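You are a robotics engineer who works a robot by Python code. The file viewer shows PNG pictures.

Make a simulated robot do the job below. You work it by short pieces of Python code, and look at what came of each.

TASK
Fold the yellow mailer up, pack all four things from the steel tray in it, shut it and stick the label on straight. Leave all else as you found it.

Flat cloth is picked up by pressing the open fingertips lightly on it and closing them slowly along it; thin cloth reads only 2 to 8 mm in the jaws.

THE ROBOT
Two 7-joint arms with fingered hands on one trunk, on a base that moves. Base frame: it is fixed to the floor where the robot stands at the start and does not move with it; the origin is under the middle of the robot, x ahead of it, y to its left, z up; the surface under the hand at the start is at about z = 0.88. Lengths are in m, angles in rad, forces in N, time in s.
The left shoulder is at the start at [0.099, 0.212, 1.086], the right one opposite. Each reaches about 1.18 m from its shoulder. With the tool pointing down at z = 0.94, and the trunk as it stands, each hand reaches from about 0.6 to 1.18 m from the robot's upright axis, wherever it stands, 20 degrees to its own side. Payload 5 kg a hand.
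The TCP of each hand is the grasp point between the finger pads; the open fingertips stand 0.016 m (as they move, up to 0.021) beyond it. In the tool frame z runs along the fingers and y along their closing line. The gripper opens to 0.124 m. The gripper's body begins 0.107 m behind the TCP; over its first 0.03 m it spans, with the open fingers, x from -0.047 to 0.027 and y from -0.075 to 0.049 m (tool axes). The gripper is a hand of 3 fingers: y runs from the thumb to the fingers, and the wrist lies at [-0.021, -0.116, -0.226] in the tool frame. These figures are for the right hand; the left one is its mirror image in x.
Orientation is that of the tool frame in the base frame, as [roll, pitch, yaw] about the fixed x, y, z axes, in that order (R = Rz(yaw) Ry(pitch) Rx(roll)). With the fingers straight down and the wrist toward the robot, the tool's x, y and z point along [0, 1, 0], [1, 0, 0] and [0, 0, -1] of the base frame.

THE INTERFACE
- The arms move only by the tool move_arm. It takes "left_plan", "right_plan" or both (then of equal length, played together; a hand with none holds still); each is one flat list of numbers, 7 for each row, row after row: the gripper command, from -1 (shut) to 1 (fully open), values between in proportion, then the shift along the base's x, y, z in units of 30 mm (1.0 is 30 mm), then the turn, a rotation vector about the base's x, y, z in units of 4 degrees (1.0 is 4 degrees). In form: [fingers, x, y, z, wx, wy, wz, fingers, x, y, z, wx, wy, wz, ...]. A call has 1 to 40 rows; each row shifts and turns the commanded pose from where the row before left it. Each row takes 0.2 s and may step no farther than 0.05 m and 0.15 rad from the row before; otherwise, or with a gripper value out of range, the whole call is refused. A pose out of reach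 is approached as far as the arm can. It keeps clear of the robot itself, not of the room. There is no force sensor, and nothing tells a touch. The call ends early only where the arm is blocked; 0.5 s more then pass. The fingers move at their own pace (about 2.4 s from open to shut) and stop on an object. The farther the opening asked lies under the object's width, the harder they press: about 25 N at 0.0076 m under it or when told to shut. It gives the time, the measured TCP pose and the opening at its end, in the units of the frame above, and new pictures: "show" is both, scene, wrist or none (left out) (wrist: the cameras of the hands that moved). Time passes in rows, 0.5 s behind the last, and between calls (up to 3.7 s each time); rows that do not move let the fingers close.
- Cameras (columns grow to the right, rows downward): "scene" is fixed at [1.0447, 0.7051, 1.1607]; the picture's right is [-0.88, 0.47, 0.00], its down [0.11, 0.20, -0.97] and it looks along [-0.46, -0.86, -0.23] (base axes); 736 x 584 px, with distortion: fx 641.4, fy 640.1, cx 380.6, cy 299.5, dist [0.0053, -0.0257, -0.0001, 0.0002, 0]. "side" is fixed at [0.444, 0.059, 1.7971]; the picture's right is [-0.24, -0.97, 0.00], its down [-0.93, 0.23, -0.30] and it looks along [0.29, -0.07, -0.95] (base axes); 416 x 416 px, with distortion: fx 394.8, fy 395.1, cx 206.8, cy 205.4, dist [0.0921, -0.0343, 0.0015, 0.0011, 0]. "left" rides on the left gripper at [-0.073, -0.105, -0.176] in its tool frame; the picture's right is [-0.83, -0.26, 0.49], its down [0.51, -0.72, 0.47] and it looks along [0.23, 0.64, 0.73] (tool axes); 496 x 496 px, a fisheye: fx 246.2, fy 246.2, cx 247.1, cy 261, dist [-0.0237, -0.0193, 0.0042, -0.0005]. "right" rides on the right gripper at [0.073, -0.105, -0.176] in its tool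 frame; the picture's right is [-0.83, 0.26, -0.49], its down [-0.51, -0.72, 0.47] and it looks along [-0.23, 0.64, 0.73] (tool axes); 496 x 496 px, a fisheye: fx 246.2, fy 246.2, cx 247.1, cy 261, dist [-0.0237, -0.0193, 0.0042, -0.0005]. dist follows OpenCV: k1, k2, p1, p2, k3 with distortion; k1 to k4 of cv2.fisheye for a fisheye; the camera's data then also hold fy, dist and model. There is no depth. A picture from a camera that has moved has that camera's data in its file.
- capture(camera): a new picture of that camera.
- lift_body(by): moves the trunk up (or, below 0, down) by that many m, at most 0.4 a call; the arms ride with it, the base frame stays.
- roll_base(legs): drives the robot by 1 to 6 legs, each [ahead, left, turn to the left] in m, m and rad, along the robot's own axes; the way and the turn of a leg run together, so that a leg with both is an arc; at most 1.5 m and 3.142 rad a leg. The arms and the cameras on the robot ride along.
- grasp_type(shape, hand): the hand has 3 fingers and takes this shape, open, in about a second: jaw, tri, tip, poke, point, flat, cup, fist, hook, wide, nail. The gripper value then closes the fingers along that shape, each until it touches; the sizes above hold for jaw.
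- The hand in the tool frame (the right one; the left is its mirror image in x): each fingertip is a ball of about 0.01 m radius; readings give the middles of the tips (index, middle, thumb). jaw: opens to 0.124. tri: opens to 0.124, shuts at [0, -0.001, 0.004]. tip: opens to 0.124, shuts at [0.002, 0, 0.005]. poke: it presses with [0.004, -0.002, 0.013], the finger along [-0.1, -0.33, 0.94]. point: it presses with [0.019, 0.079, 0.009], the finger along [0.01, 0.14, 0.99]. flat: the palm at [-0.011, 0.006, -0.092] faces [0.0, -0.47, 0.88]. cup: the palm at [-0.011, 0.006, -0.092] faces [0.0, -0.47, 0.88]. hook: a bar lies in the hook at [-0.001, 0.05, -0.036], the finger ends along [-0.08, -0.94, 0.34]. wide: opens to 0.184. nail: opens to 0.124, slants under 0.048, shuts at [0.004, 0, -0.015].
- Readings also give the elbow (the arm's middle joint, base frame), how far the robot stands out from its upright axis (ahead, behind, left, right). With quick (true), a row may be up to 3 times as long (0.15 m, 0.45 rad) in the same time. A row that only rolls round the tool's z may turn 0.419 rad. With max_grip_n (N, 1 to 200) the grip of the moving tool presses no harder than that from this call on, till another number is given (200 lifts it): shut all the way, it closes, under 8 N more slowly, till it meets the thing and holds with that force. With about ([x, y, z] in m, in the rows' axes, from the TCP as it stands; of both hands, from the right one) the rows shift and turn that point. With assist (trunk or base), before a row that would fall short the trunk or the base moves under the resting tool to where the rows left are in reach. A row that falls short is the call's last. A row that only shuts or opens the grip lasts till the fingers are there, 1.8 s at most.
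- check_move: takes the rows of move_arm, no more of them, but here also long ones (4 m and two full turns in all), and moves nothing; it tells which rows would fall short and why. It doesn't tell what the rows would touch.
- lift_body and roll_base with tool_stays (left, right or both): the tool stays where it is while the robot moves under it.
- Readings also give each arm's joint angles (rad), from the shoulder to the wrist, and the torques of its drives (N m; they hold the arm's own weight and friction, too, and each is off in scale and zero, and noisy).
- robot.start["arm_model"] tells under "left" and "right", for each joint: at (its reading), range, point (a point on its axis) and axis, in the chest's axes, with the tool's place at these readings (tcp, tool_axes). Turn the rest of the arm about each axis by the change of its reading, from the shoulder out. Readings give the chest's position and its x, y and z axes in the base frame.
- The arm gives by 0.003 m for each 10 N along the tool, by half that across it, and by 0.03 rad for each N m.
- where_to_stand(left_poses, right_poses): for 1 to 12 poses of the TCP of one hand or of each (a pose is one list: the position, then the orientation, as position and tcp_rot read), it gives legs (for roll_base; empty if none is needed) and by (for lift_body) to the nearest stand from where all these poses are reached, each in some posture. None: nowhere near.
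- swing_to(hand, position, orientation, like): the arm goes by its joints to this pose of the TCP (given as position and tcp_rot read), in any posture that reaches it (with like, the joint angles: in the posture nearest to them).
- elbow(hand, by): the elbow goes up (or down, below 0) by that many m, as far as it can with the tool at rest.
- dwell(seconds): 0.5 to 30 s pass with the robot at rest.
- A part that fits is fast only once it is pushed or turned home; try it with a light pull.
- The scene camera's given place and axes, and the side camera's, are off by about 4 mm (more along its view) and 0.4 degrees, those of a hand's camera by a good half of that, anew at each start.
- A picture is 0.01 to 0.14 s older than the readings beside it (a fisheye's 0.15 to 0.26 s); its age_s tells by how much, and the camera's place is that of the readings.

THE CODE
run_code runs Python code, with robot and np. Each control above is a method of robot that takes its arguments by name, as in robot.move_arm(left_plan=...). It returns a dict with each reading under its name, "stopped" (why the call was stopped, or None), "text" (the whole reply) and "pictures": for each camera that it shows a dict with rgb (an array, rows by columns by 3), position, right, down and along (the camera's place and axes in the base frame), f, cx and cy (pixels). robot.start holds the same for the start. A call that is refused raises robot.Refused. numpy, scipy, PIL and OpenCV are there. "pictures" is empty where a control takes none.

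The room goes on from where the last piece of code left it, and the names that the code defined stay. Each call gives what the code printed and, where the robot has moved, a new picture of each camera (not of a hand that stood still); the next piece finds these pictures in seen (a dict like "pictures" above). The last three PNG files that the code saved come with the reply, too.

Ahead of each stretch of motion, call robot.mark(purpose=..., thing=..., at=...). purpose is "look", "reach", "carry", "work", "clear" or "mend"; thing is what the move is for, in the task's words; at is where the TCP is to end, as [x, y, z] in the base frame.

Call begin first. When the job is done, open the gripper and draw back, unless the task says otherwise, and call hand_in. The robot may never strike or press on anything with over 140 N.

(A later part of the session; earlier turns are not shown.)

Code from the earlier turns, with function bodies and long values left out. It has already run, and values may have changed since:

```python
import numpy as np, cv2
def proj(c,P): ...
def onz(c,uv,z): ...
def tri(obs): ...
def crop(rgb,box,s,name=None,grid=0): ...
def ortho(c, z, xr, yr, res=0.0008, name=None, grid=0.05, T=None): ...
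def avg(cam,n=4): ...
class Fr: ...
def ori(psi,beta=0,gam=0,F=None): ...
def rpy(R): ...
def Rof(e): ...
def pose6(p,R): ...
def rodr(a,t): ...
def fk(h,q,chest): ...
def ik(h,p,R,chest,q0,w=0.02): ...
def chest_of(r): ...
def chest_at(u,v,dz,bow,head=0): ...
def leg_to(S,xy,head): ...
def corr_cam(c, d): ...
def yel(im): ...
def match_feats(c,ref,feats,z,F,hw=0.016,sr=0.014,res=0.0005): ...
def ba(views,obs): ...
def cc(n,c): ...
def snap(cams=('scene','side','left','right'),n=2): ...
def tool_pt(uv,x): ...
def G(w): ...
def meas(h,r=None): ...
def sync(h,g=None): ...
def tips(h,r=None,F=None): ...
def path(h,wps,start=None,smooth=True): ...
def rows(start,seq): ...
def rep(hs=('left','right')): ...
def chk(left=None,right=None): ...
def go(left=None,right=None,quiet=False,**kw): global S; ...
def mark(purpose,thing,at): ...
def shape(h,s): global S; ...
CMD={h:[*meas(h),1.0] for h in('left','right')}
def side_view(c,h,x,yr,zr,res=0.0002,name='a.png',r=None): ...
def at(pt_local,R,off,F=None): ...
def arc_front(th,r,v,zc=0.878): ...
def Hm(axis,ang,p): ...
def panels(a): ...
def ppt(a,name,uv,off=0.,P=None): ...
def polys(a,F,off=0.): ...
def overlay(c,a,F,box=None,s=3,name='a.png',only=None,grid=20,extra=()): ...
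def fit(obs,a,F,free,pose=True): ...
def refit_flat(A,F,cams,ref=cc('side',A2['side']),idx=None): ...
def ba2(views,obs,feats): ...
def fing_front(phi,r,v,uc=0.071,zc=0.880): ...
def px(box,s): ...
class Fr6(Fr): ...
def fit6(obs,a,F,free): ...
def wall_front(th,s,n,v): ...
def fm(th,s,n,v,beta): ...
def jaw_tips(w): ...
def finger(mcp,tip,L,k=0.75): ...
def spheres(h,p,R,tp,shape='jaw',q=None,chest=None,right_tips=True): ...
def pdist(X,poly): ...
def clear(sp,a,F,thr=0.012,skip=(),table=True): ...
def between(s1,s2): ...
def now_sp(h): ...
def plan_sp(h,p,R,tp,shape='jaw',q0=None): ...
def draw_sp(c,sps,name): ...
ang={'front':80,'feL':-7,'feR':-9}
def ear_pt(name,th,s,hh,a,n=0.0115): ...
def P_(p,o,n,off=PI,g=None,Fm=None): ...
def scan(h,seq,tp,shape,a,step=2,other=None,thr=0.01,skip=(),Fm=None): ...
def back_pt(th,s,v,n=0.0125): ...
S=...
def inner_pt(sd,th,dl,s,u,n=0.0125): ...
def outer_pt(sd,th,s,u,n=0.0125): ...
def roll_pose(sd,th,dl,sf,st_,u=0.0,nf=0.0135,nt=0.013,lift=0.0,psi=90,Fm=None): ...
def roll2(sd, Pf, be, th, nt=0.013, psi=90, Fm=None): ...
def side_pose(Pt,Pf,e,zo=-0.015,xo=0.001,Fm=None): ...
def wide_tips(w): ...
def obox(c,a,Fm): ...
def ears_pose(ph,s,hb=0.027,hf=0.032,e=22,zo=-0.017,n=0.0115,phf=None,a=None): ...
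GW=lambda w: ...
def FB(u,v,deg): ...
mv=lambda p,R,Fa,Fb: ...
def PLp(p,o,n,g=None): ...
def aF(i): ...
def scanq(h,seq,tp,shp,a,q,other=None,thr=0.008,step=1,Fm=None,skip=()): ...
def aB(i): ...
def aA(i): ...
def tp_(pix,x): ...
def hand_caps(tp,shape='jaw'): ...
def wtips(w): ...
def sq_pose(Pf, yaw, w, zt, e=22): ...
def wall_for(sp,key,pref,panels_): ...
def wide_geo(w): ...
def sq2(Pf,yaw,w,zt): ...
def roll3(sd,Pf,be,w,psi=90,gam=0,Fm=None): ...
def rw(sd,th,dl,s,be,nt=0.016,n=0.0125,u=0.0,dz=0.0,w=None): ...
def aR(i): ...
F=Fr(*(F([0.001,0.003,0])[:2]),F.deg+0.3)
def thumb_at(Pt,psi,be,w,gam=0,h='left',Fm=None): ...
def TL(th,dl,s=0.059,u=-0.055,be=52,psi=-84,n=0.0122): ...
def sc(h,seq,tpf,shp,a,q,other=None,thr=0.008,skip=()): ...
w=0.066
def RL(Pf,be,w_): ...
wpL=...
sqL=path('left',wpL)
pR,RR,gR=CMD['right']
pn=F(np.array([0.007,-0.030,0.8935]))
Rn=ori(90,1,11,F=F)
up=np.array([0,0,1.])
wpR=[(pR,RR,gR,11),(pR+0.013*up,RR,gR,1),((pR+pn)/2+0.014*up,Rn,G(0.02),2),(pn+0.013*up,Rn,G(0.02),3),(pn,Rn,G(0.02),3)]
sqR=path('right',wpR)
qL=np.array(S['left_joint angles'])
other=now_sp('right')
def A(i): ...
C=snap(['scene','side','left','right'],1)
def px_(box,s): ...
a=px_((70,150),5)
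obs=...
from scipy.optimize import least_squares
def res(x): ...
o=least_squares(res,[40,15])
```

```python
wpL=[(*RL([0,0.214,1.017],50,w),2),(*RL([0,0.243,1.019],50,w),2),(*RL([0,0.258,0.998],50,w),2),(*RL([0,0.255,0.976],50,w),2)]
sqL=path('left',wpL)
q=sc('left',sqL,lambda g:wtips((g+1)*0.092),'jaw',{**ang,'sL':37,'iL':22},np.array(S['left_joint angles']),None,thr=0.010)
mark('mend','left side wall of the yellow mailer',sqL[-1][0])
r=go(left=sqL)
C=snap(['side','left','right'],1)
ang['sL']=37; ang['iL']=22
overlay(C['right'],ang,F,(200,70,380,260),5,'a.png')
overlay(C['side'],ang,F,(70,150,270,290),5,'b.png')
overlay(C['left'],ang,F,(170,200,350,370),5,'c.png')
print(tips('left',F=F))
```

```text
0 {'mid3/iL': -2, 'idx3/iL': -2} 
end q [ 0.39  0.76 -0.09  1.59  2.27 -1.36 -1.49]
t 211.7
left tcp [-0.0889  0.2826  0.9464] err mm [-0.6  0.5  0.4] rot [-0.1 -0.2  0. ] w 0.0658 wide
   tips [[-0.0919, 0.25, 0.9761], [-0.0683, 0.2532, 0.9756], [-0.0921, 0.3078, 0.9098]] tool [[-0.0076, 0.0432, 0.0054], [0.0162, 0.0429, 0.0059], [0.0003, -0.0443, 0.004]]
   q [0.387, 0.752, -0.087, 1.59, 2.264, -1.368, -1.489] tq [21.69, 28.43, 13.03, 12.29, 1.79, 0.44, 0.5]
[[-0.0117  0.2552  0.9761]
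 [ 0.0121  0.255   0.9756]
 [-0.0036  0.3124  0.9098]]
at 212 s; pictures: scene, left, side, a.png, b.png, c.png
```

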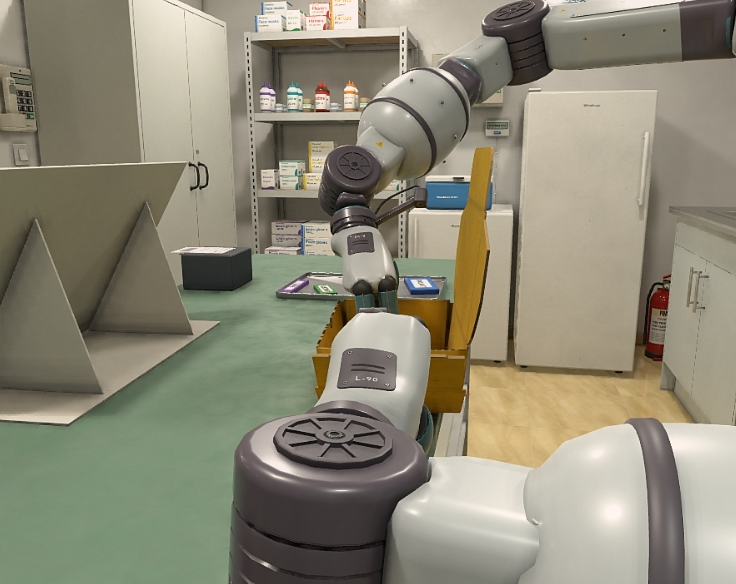

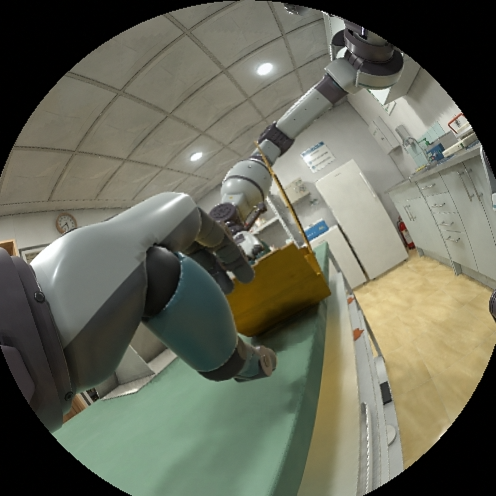

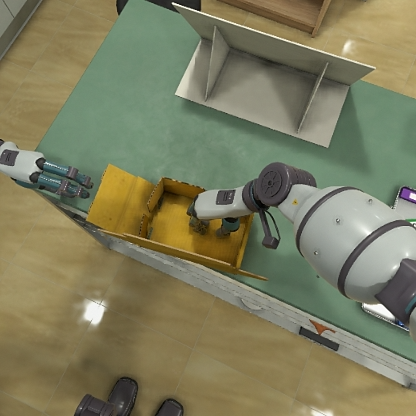

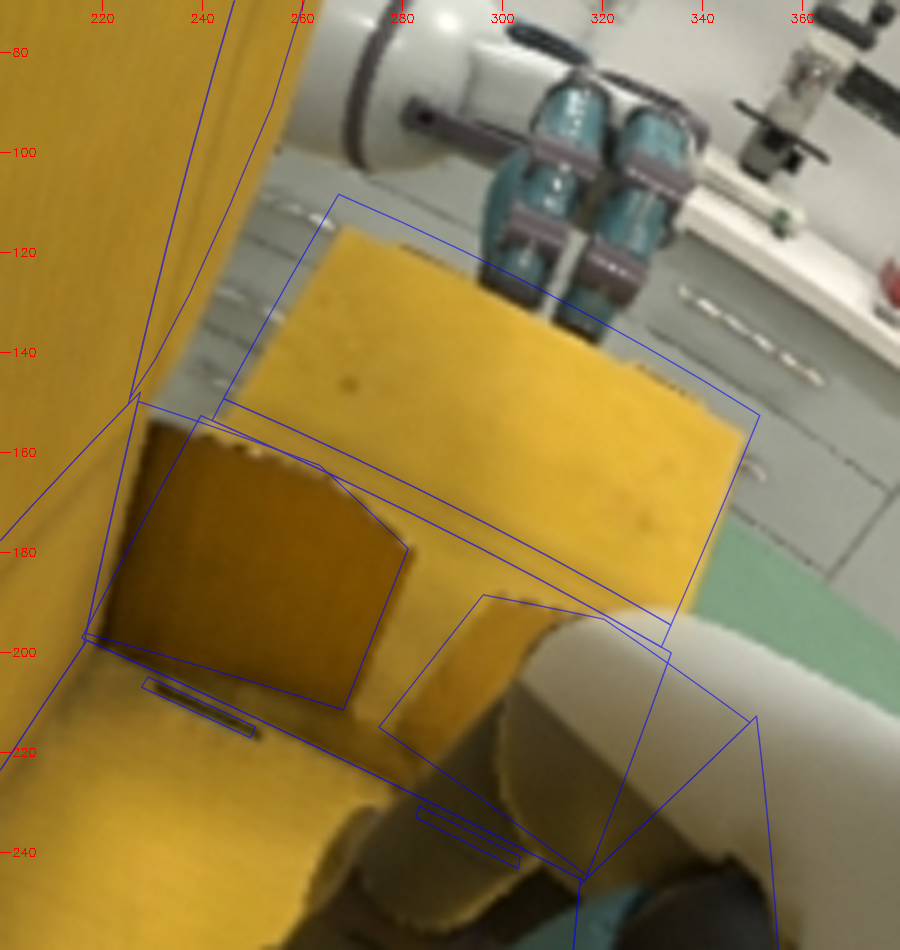

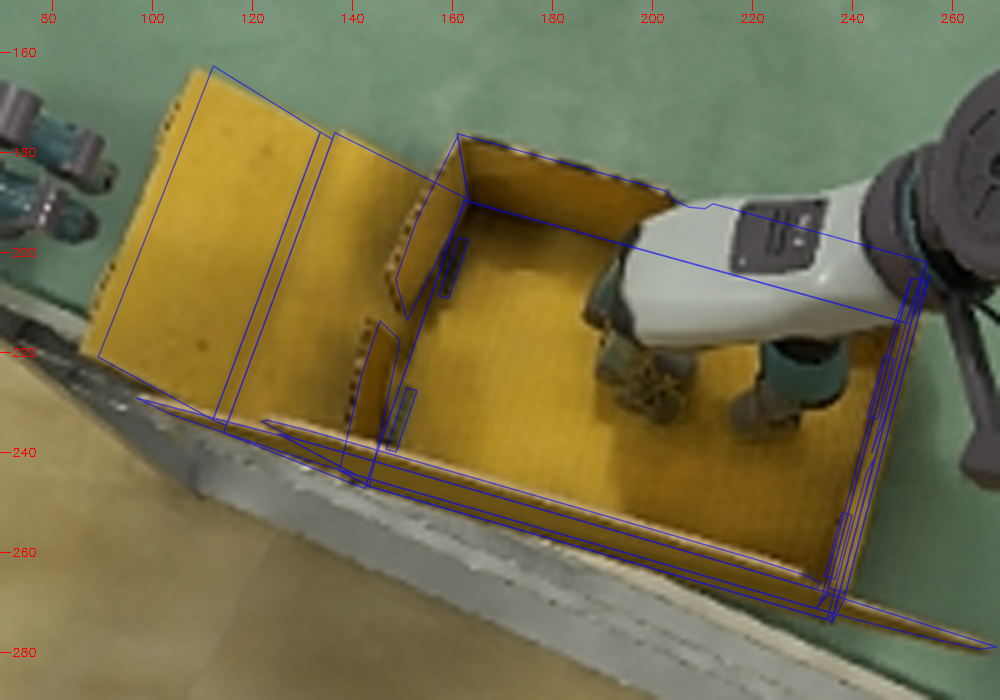

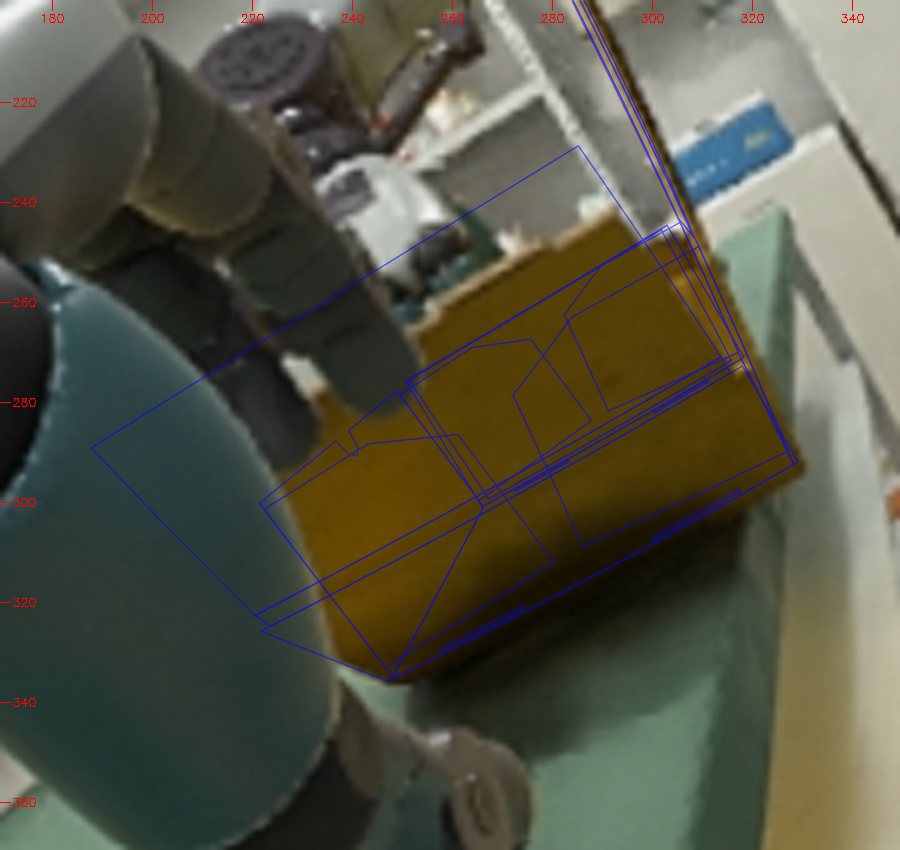

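```python
def RW(th,dl,s,be,**kw):
    p,R,g=rw('L',th,dl,s,be,**kw); return p,R,GW((g+1)*0.062)
wpL=[(*RL([0,0.247,0.963],45,w),2),(*RL([0,0.232,0.967],46,w),1),(*RL([0,0.205,0.989],49,w),2),(*RW(55,36,.056,50,w=.066),2),(*RW(63,45,.057,50,w=.066),2),(*RW(73,55,.057,50,w=.070),2),(*RW(82,72,.055,46),3)]
sqL=path('left',wpL)
print(np.array([F.inv(s[0]) for s in sqL]).round(3))
q=sc('left',sqL,lambda g:wtips((g+1)*0.092),'jaw',ang,np.array(S['left_joint angles']),now_sp('right'),thr=0.012,skip=('sL','iL'))
mark('work','left side wall of the yellow mailer',sqL[-1][0])
r=go(left=sqL)
C=snap(['scene','side','left','right'],1)
ang['sL']=82; ang['iL']=72; ang['feL']=89; ang['beL']=89
overlay(C['right'],ang,F,(200,110,380,300),5,'a.png')
overlay(C['side'],ang,F,(100,150,270,290),6,'b.png')
overlay(C['left'],ang,F,(170,220,370,420),5,'c.png')
print(tips('left',F=F))
```

```text
[[-0.004  0.285  0.941]
 [-0.004  0.281  0.936]
 [-0.004  0.265  0.939]
 [-0.004  0.251  0.948]
 [-0.004  0.237  0.96 ]
 [-0.004  0.219  0.968]
 [-0.003  0.201  0.975]
 [-0.003  0.187  0.98 ]
 [-0.003  0.174  0.983]
 [-0.003  0.157  0.982]
 [-0.003  0.141  0.981]
 [-0.004  0.128  0.977]
 [-0.003  0.115  0.972]
 [-0.004  0.11   0.969]]
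9 {'th3/tL': 3} 
10 {'th3/tL': 3} 
11 {'th2/tL': 5, 'th3/tL': 5} 
12 {'th2/tL': 4, 'th3/tL': 6} 
13 {'th2/tL': 7, 'th3/tL': 8, 'th3/beL': 9, 'th3/feL': 12} 
end q [ 0.52  0.64 -0.31  1.78  2.01 -1.11 -1.25]
t 215.0
left tcp [-0.064   0.1094  0.9693] err mm [-0.9  1.9  0.4] rot [-0.  -0.1  0.2] w 0.0676 wide
   tips [[-0.0675, 0.075, 0.9976], [-0.0436, 0.0796, 0.9976], [-0.0677, 0.1371, 0.9346]] tool [[-0.0085, 0.0436, 0.0045], [0.0158, 0.0429, 0.0038], [0.0003, -0.0443, 0.004]]
   q [0.517, 0.648, -0.311, 1.785, 2.019, -1.101, -1.257] tq [23.31, 18.18, 10.33, 13.6, 1.31, 0.83, 0.29]
[[-0.0125  0.0785  0.9976]
 [ 0.0118  0.0796  0.9976]
 [-0.0038  0.1399  0.9346]]
at 215 s; pictures: scene, left, side, a.png, b.png, c.png
```

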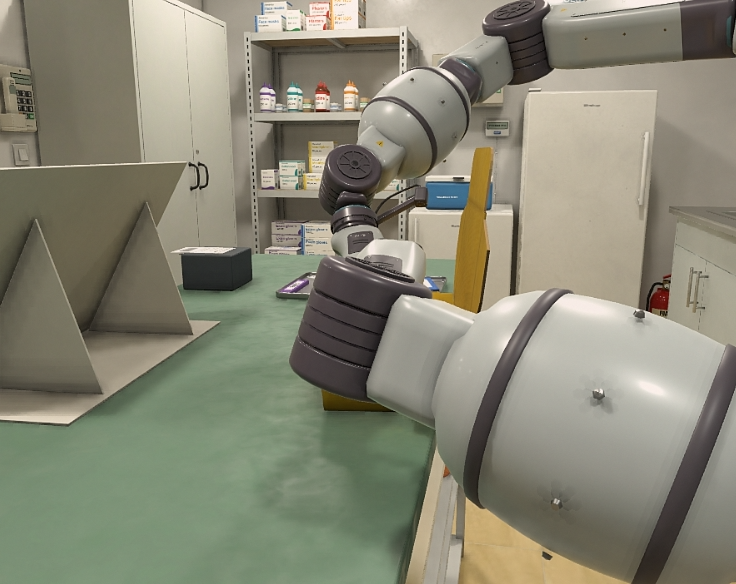

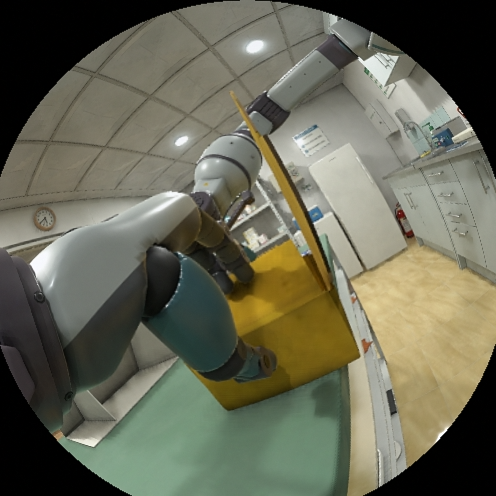

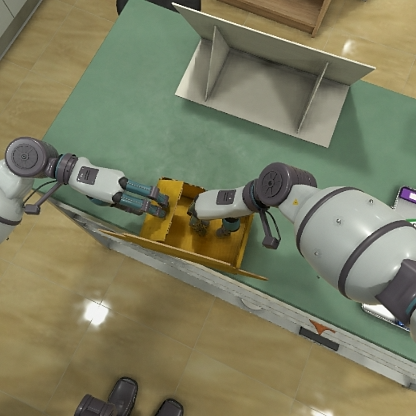

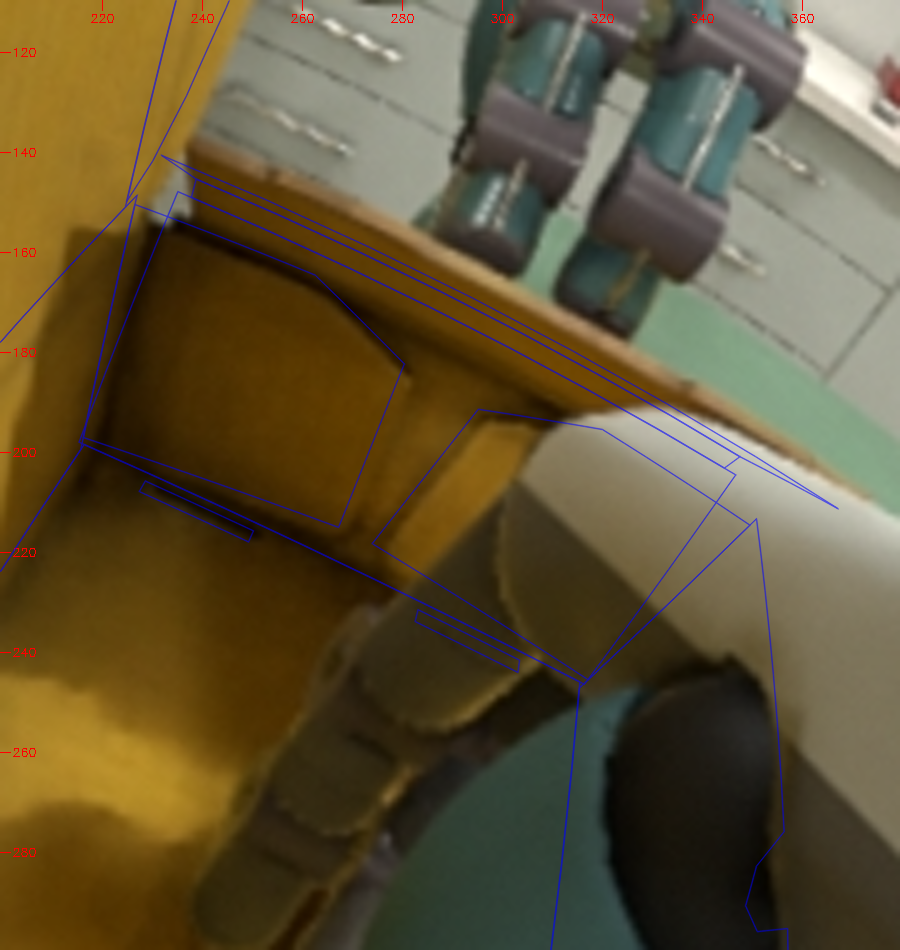

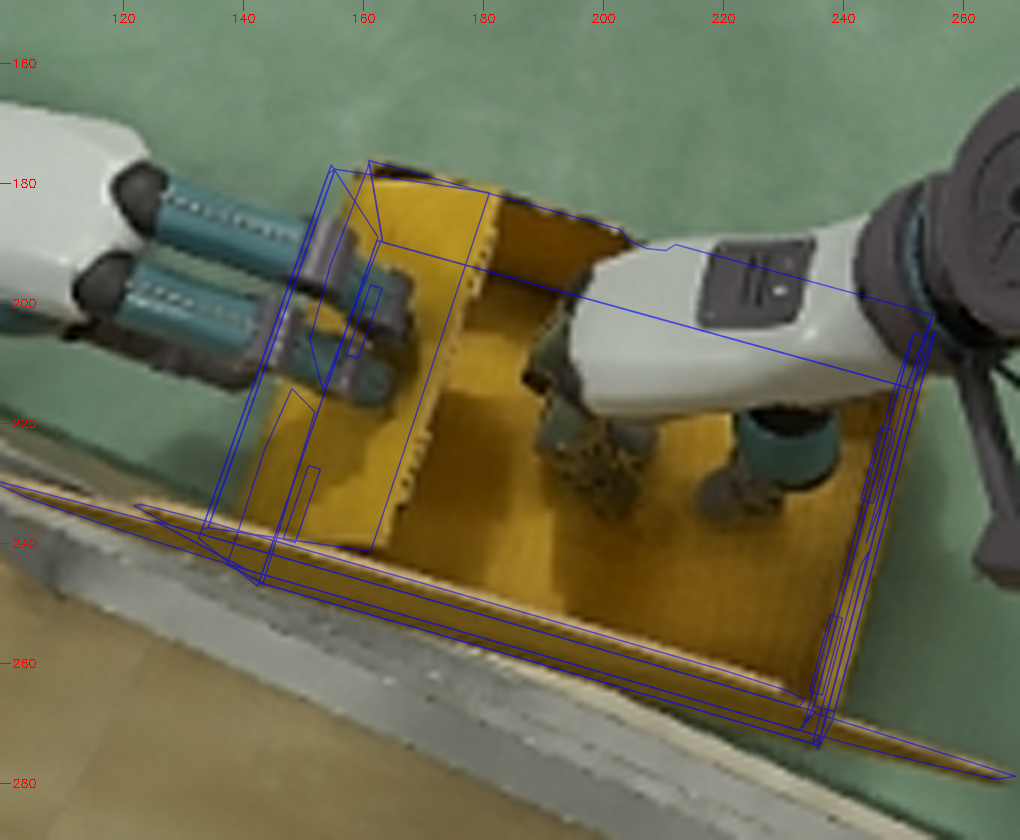

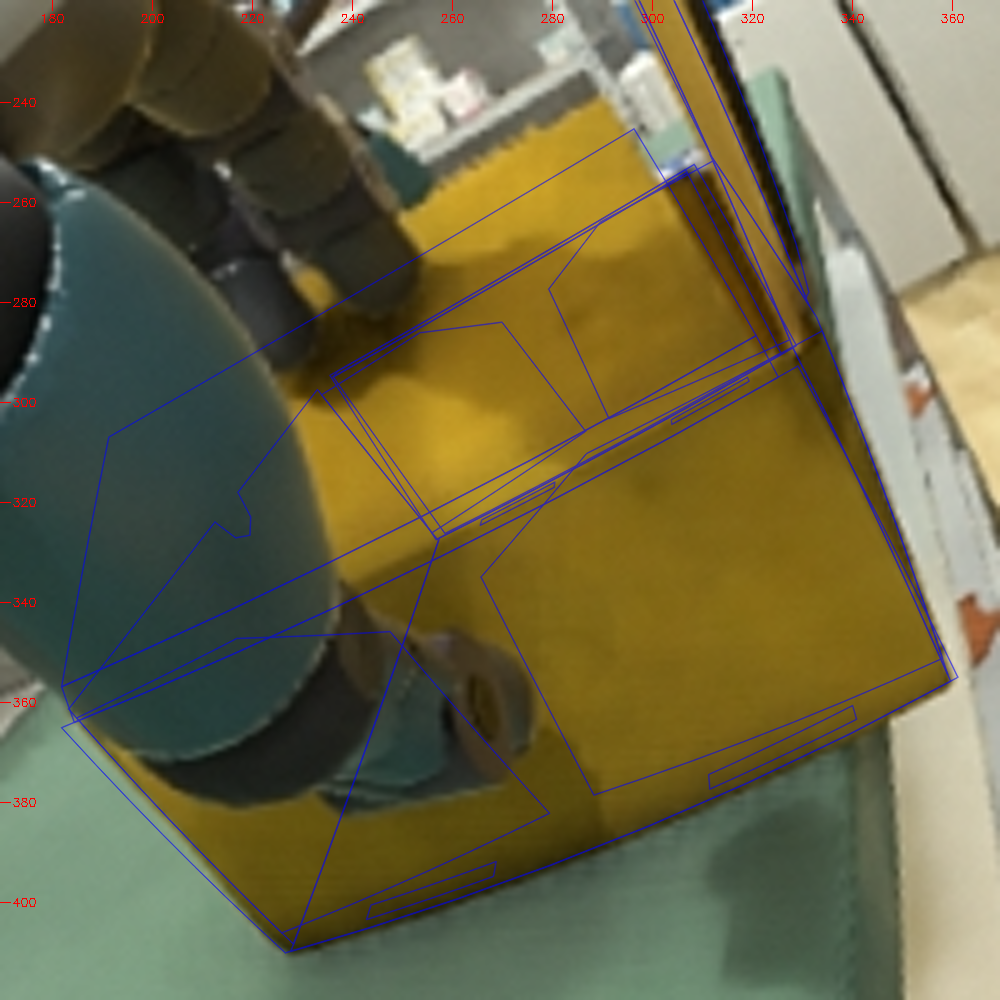

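```python
wpL=[(*RW(87,95,.051,38),4),(*RW(88,116,.045,28,nt=.0155,n=.0118),3),(*RW(88,142,.042,15,nt=.0155,n=.0118),4)]
sqL=path('left',wpL)
print(np.array([np.r_[F.inv(s[0]),(s[2]+1)*.092] for s in sqL]).round(3))
q=sc('left',sqL,lambda g:wtips((g+1)*0.092),'jaw',ang,np.array(S['left_joint angles']),now_sp('right'),thr=0.008,skip=('sL','iL','tL'))
mark('work','inner panel of the left side wall',sqL[-1][0])
r=go(left=sqL)
C=snap(['scene','side','left','right'],1)
ang['sL']=88; ang['iL']=142
overlay(C['right'],ang,F,(200,110,380,300),5,'a.png')
overlay(C['side'],ang,F,(100,150,270,290),6,'b.png')
overlay(C['left'],ang,F,(170,220,370,420),5,'c.png')
print(tips('left',F=F))
```

```text
[[-0.003  0.108  0.966  0.067]
 [-0.003  0.104  0.96   0.068]
 [-0.004  0.101  0.953  0.068]
 [-0.004  0.099  0.948  0.069]
 [-0.004  0.099  0.944  0.064]
 [-0.004  0.099  0.941  0.059]
 [-0.004  0.099  0.939  0.054]
 [-0.004  0.1    0.936  0.05 ]
 [-0.004  0.101  0.934  0.046]
 [-0.003  0.102  0.931  0.042]
 [-0.003  0.103  0.931  0.038]]
4 {'th3/beL': 8} 
5 {'th3/beL': 8} 
6 {'th3/beL': 7} ('mid2', 'idx1', 24)
7 {'th3/beL': 7} ('mid2', 'idx1', 23)
8 {'th3/beL': 7} ('mid2', 'idx1', 23)
9 {'th3/beL': 8} ('mid2', 'idx1', 24)
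10 {'th3/beL': 7} 
end q [ 0.76  0.73 -0.6   1.88  1.53 -1.17 -0.82]
t 217.9
left tcp [-0.0628  0.0982  0.9312] err mm [-0.8 -2.   0.6] rot [ 0.1 -0.   0.1] w 0.0473 wide
   tips [[-0.0665, 0.0626, 0.9353], [-0.042, 0.0648, 0.9363], [-0.0676, 0.1269, 0.92]] tool [[-0.0088, 0.0346, 0.005], [0.0158, 0.0362, 0.0044], [-0.0006, -0.031, 0.0033]]
   q [0.763, 0.744, -0.614, 1.885, 1.536, -1.154, -0.817] tq [29.04, 18.06, 14.74, 10.2, 0.29, 0.8, 0.25]
[[-0.0133  0.066   0.9353]
 [ 0.0113  0.0647  0.9363]
 [-0.0052  0.1299  0.92  ]]
at 218 s; pictures: scene, left, side, a.png, b.png, c.png
```

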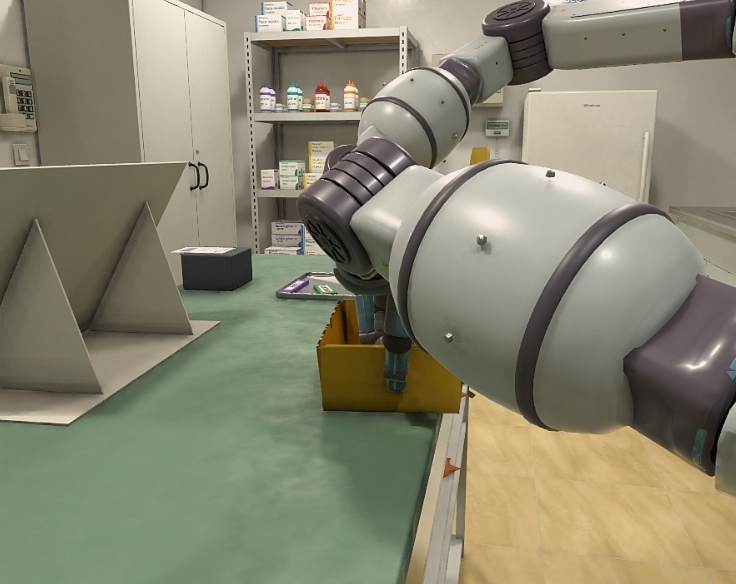

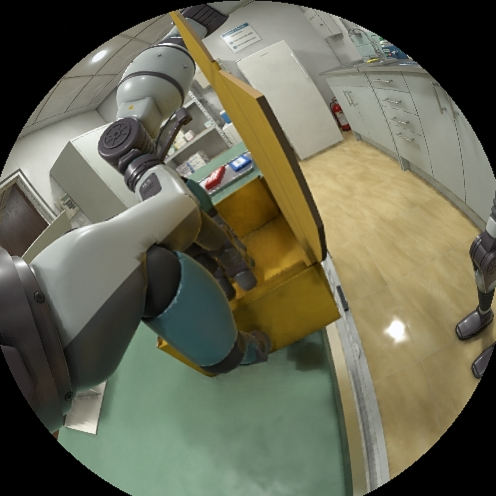

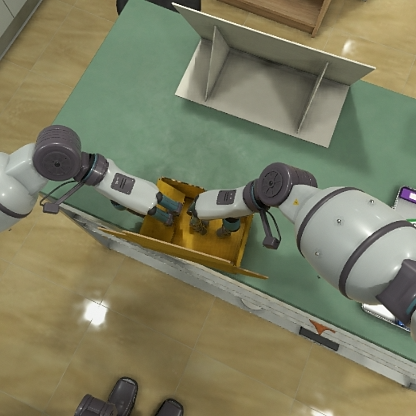

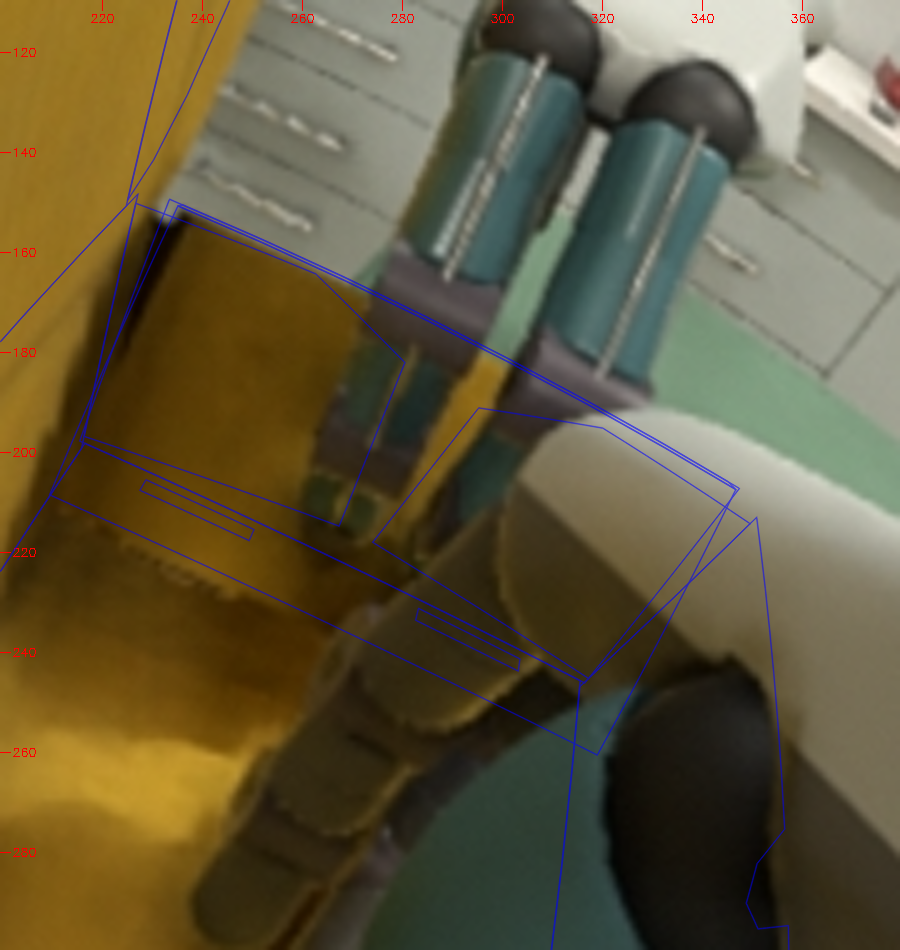

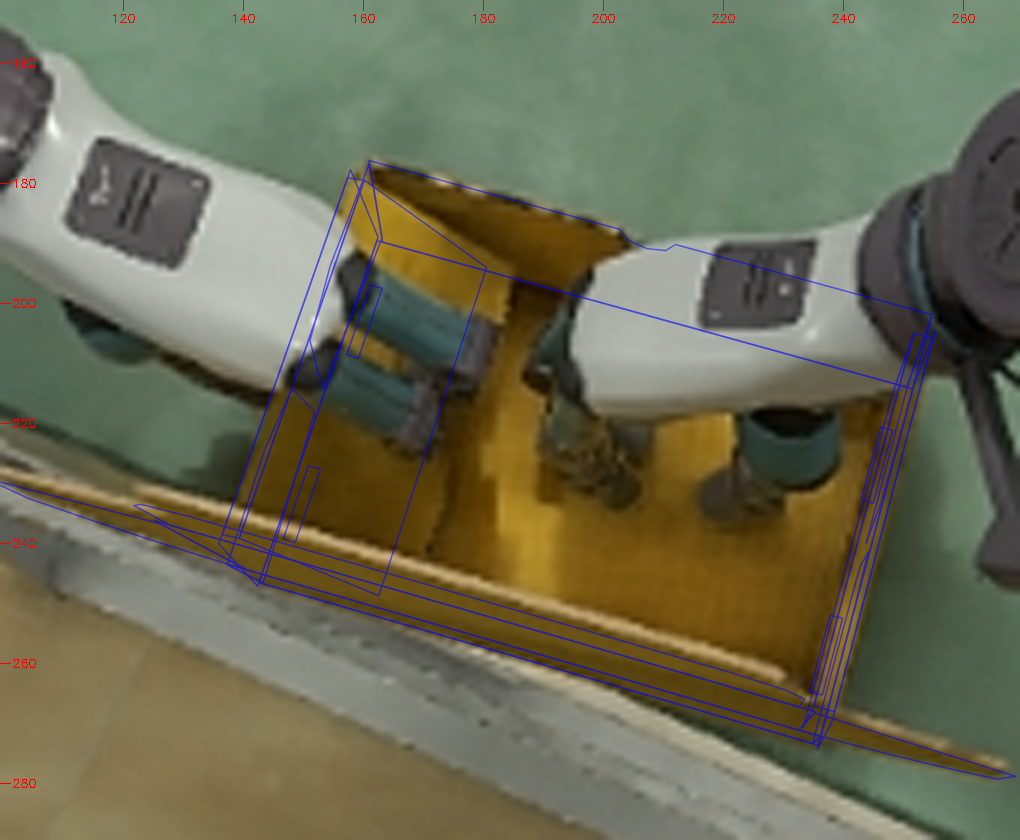

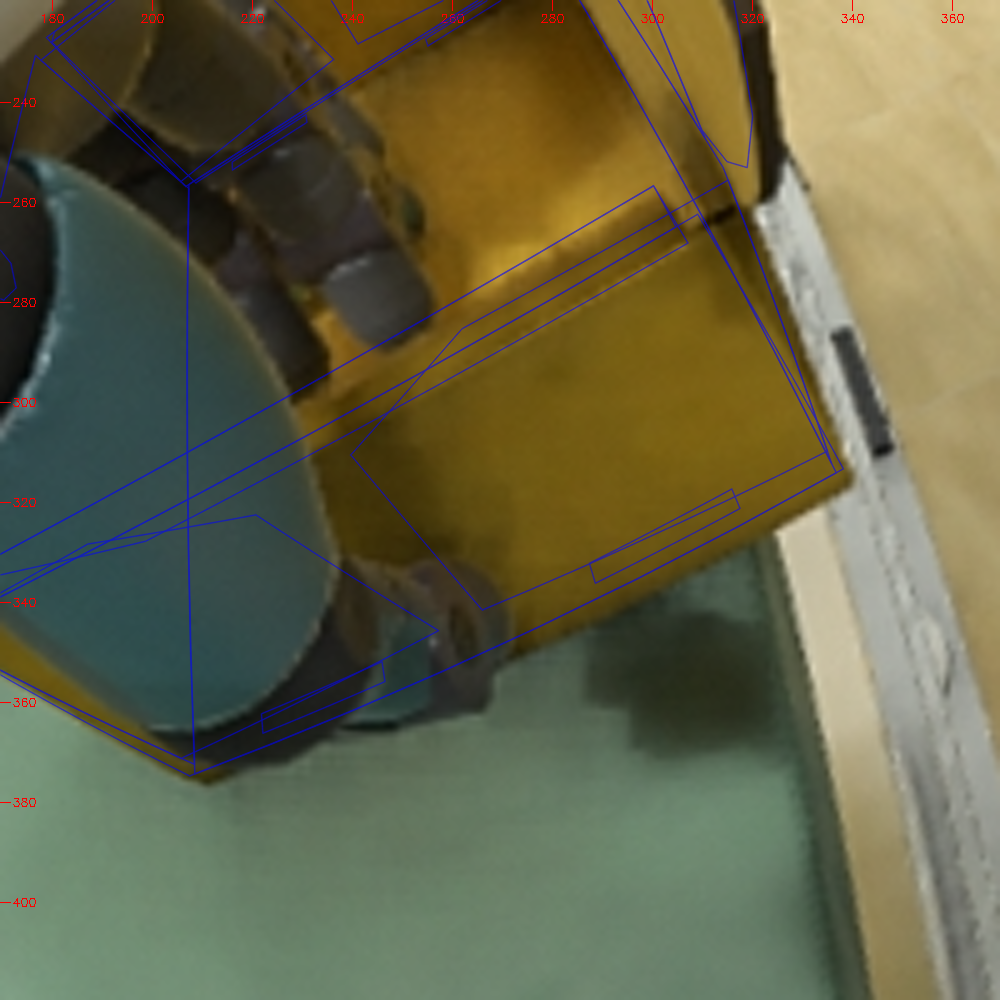

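```python
p,R,g=RW(88.5,160,.042,6,nt=.0118,n=.0115)
wpL=[(*RW(88,146,.042,13,nt=.0135,n=.0118),2),(p,R,g,4),(F(np.array([-0.003,0.108,0.9255])),ori(-90,3,0,F=F),GW(0.008),4),(F(np.array([-0.003,0.110,0.9255])),ori(-90,2.5,0,F=F),-1,2)]
sqL=path('left',wpL); sqL=sqL+[sqL[-1]]*4
print(np.array([np.r_[F.inv(s[0]),(s[2]+1)*.092] for s in sqL]).round(3))
mark('work','inner panel of the left side wall',sqL[-1][0])
r=go(left=sqL,max_grip_n=30)
print(r['text'][:400])
C=snap(['scene','side','left','right'],1)
ang['sL']=90; ang['iL']=180; ang['feL']=90; ang['beL']=90; ang['front']=87; ang['back']=86
overlay(C['right'],ang,F,(200,110,380,300),5,'a.png')
overlay(C['side'],ang,F,(100,150,270,290),6,'b.png')
overlay(C['left'],ang,F,(170,200,370,420),5,'c.png')
print(tips('left',F=F))
```

```text
[[-0.003  0.102  0.93   0.036]
 [-0.003  0.102  0.929  0.034]
 [-0.004  0.103  0.928  0.031]
 [-0.004  0.103  0.927  0.029]
 [-0.004  0.104  0.925  0.026]
 [-0.003  0.104  0.925  0.023]
 [-0.003  0.105  0.925  0.02 ]
 [-0.003  0.106  0.925  0.016]
 [-0.003  0.107  0.925  0.012]
 [-0.003  0.108  0.925  0.008]
 [-0.003  0.109  0.925  0.004]
 [-0.003  0.11   0.925  0.   ]
 [-0.003  0.11   0.925  0.   ]
 [-0.003  0.11   0.925  0.   ]
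 [-0.003  0.11   0.925  0.   ]
 [-0.003  0.11   0.925  0.   ]]
t 222.1
left tcp [-0.0634  0.1075  0.9249] err mm [-0.8 -0.1 -0.6] rot [ 0.1 -0.4  0. ] w 0.0239 wide
   tips [[-0.0696, 0.0862, 0.9222], [-0.0457, 0.0904, 0.9225], [-0.0666, 0.1243, 0.9216]] tool [[-0.0092, 0.02, 0.0035], [0.0151, 0.0193, 0.0033], [-0.0008, -0.0173, 0.0025]]
   q [0.866, 0.737, -0.716, 1.908, 1.37, -1.279, -0.667] tq [30.8, 14.92, 16.15, 10.76, 0.83, 1.66, 0.29]
time_s: 222.1
left_position: [0.7169, 0.1223, 0.9249]
left_tcp_rot: [3.098, -0.007, -0.53]
left_grip_width: 0.0239
left_shape: wide
left_fingertips: [[-0.0092, 0.02, 0.0035], [0.0151, 0.0193, 0.0033], [-0.0008, -0.0173, 0.0025]]
left_joint angles: [0.866, 0.737, -0.716, 1.908, 1.37, -1.279, -0.667]
left_joint torques: [30.8, 14.92, 16.15, 10.76, 0.83, 1.66, 0.29]
left_elbow: [0.7142, 0.645, 1.0473
[[-0.013   0.0899  0.9222]
 [ 0.0113  0.0906  0.9225]
 [-0.0046  0.1272  0.9216]]
at 222 s; pictures: scene, left, side, a.png, b.png, c.png
```

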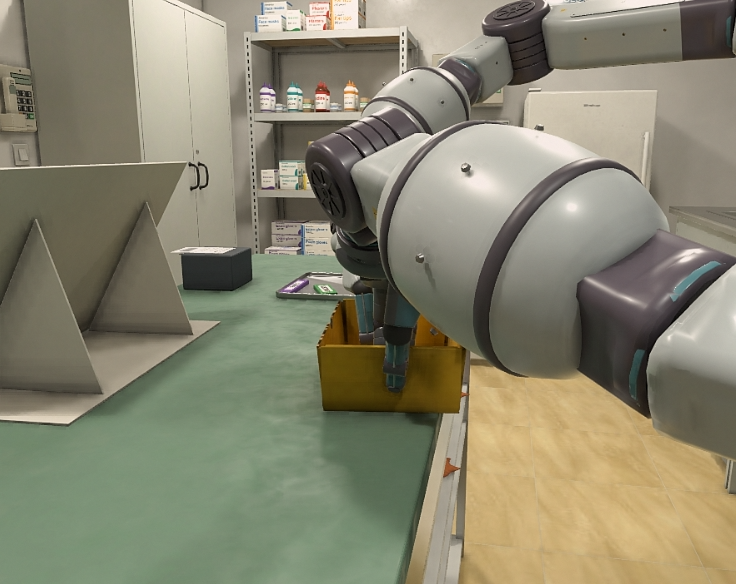

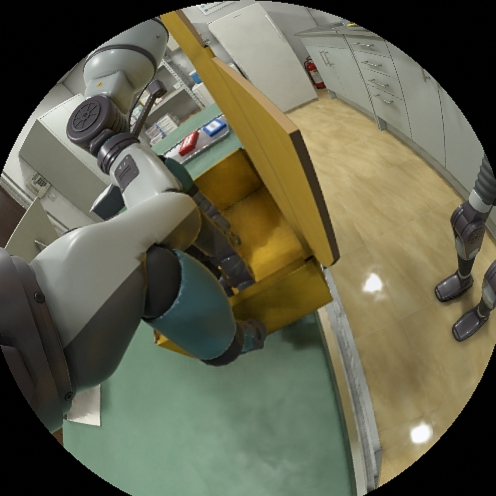

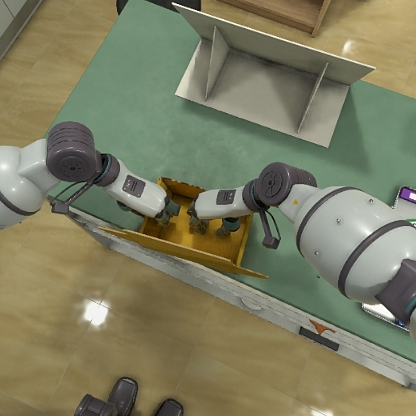

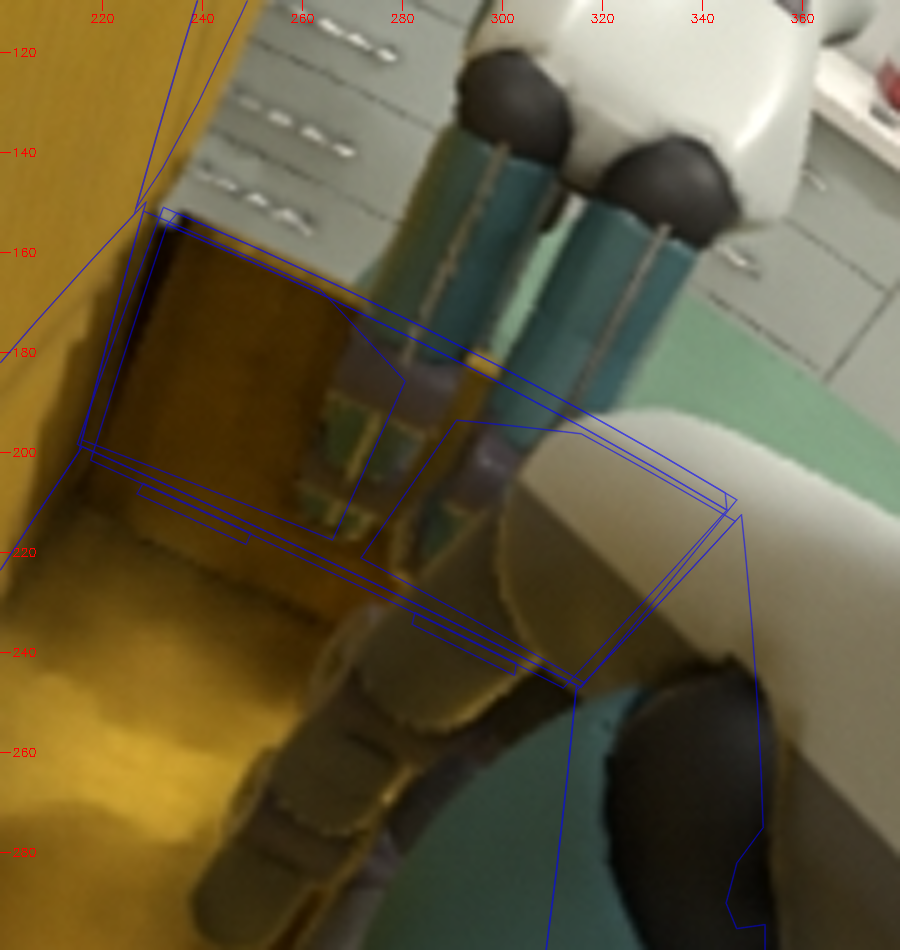

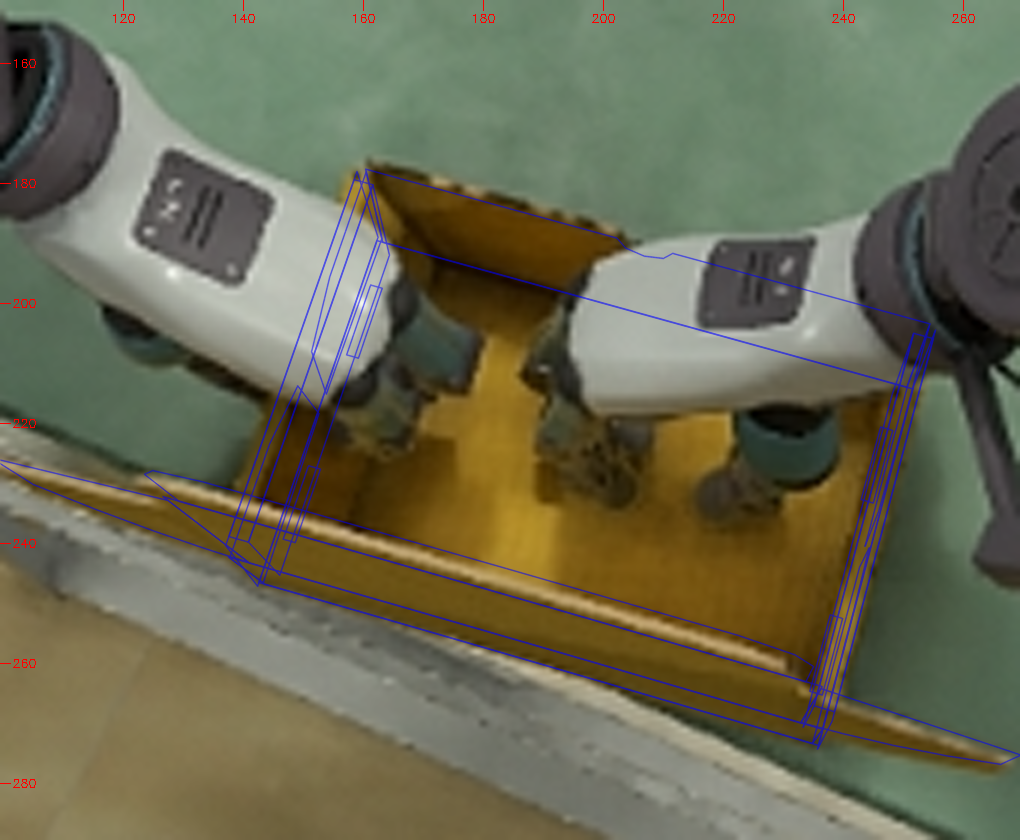

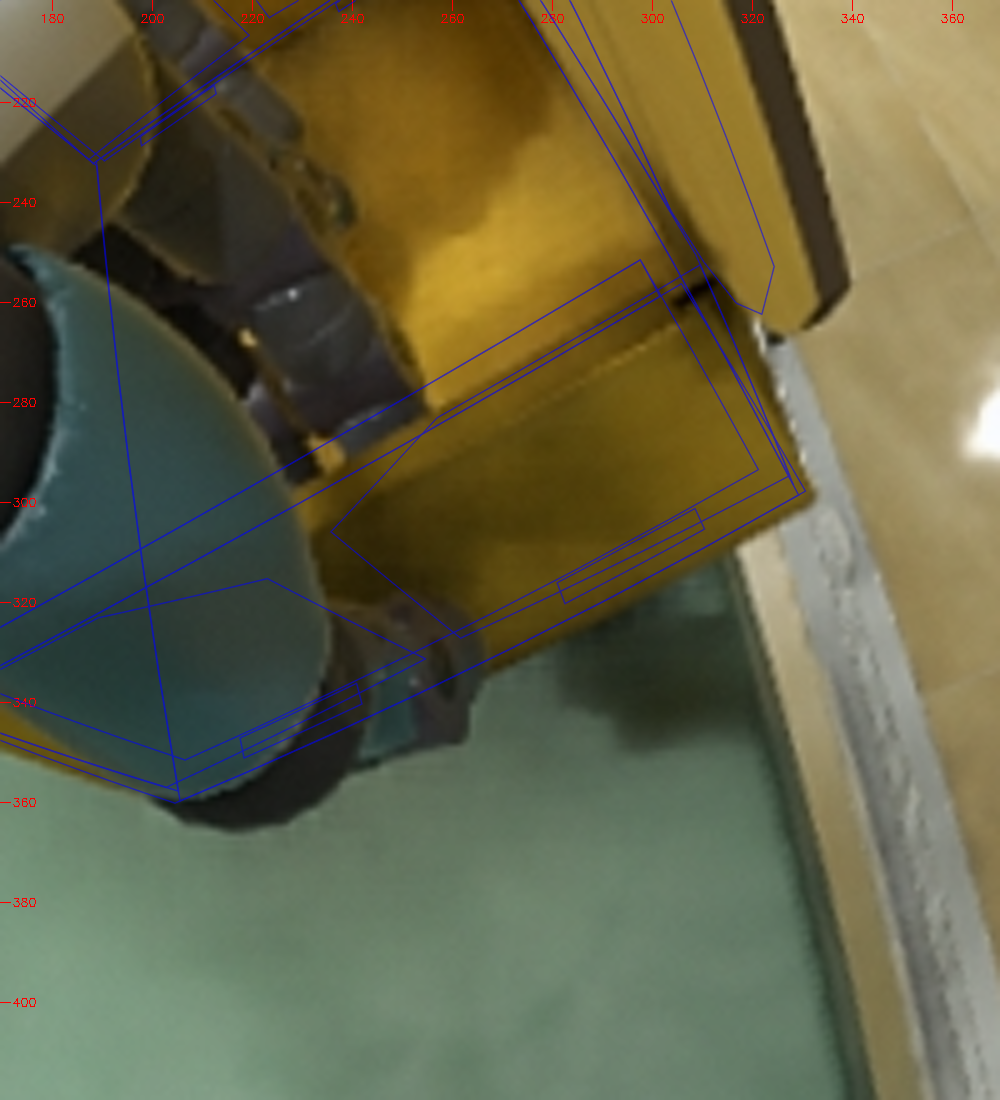

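```python
p,R,g=CMD['left']
mark('work','inner panel of the left side wall',p)
r=go(left=[(p,R,-1)]*8)
print(r['text'][-300:])
C=snap(['right','side'],1)
ang['back']=85
overlay(C['right'],ang,F,(200,130,340,270),7,'a.png')
t=tips('left',F=F); print(t, t[2,1]-t[:2,1].mean())
```

```text
t 224.2
left tcp [-0.0638  0.1093  0.9243] err mm [-1.2  1.7 -1.2] rot [-0.  -0.2  0.1] w 0.012 wide
   tips [[-0.0706, 0.0958, 0.9218], [-0.0469, 0.0979, 0.9223], [-0.0666, 0.1205, 0.9214]] tool [[-0.0086, 0.0122, 0.003], [0.0151, 0.0136, 0.0027], [-0.0011, -0.0116, 0.0024]]
   q [0.866, 0.738, -0.714, 1.909, 1.372, -1.279, -0.667] tq [31.6, 11.81, 15.05, 11.42, 1.23, 2.11, 0.25]
the tool's z of: [2.793, -2.793]
trunk travel left (down, up): [-0.524, 0.039]
robot x, y, heading: [0.1885, 0.3987, -0.661]
stands out: [0.759, 0.26, 0.613, 0.537]
chest position: [0.1995, 0.3921, 1.3456]
chest axes: [[0.7621, -0.5908, -0.2647], [0.6126, 0.7904, -0.0003], [0.2094, -0.1619, 0.9643]]
[[-0.0125  0.0995  0.9218]
 [ 0.0112  0.0982  0.9223]
 [-0.0051  0.1233  0.9214]] 0.024488685212480987
at 224 s; pictures: scene, left, side, a.png
```

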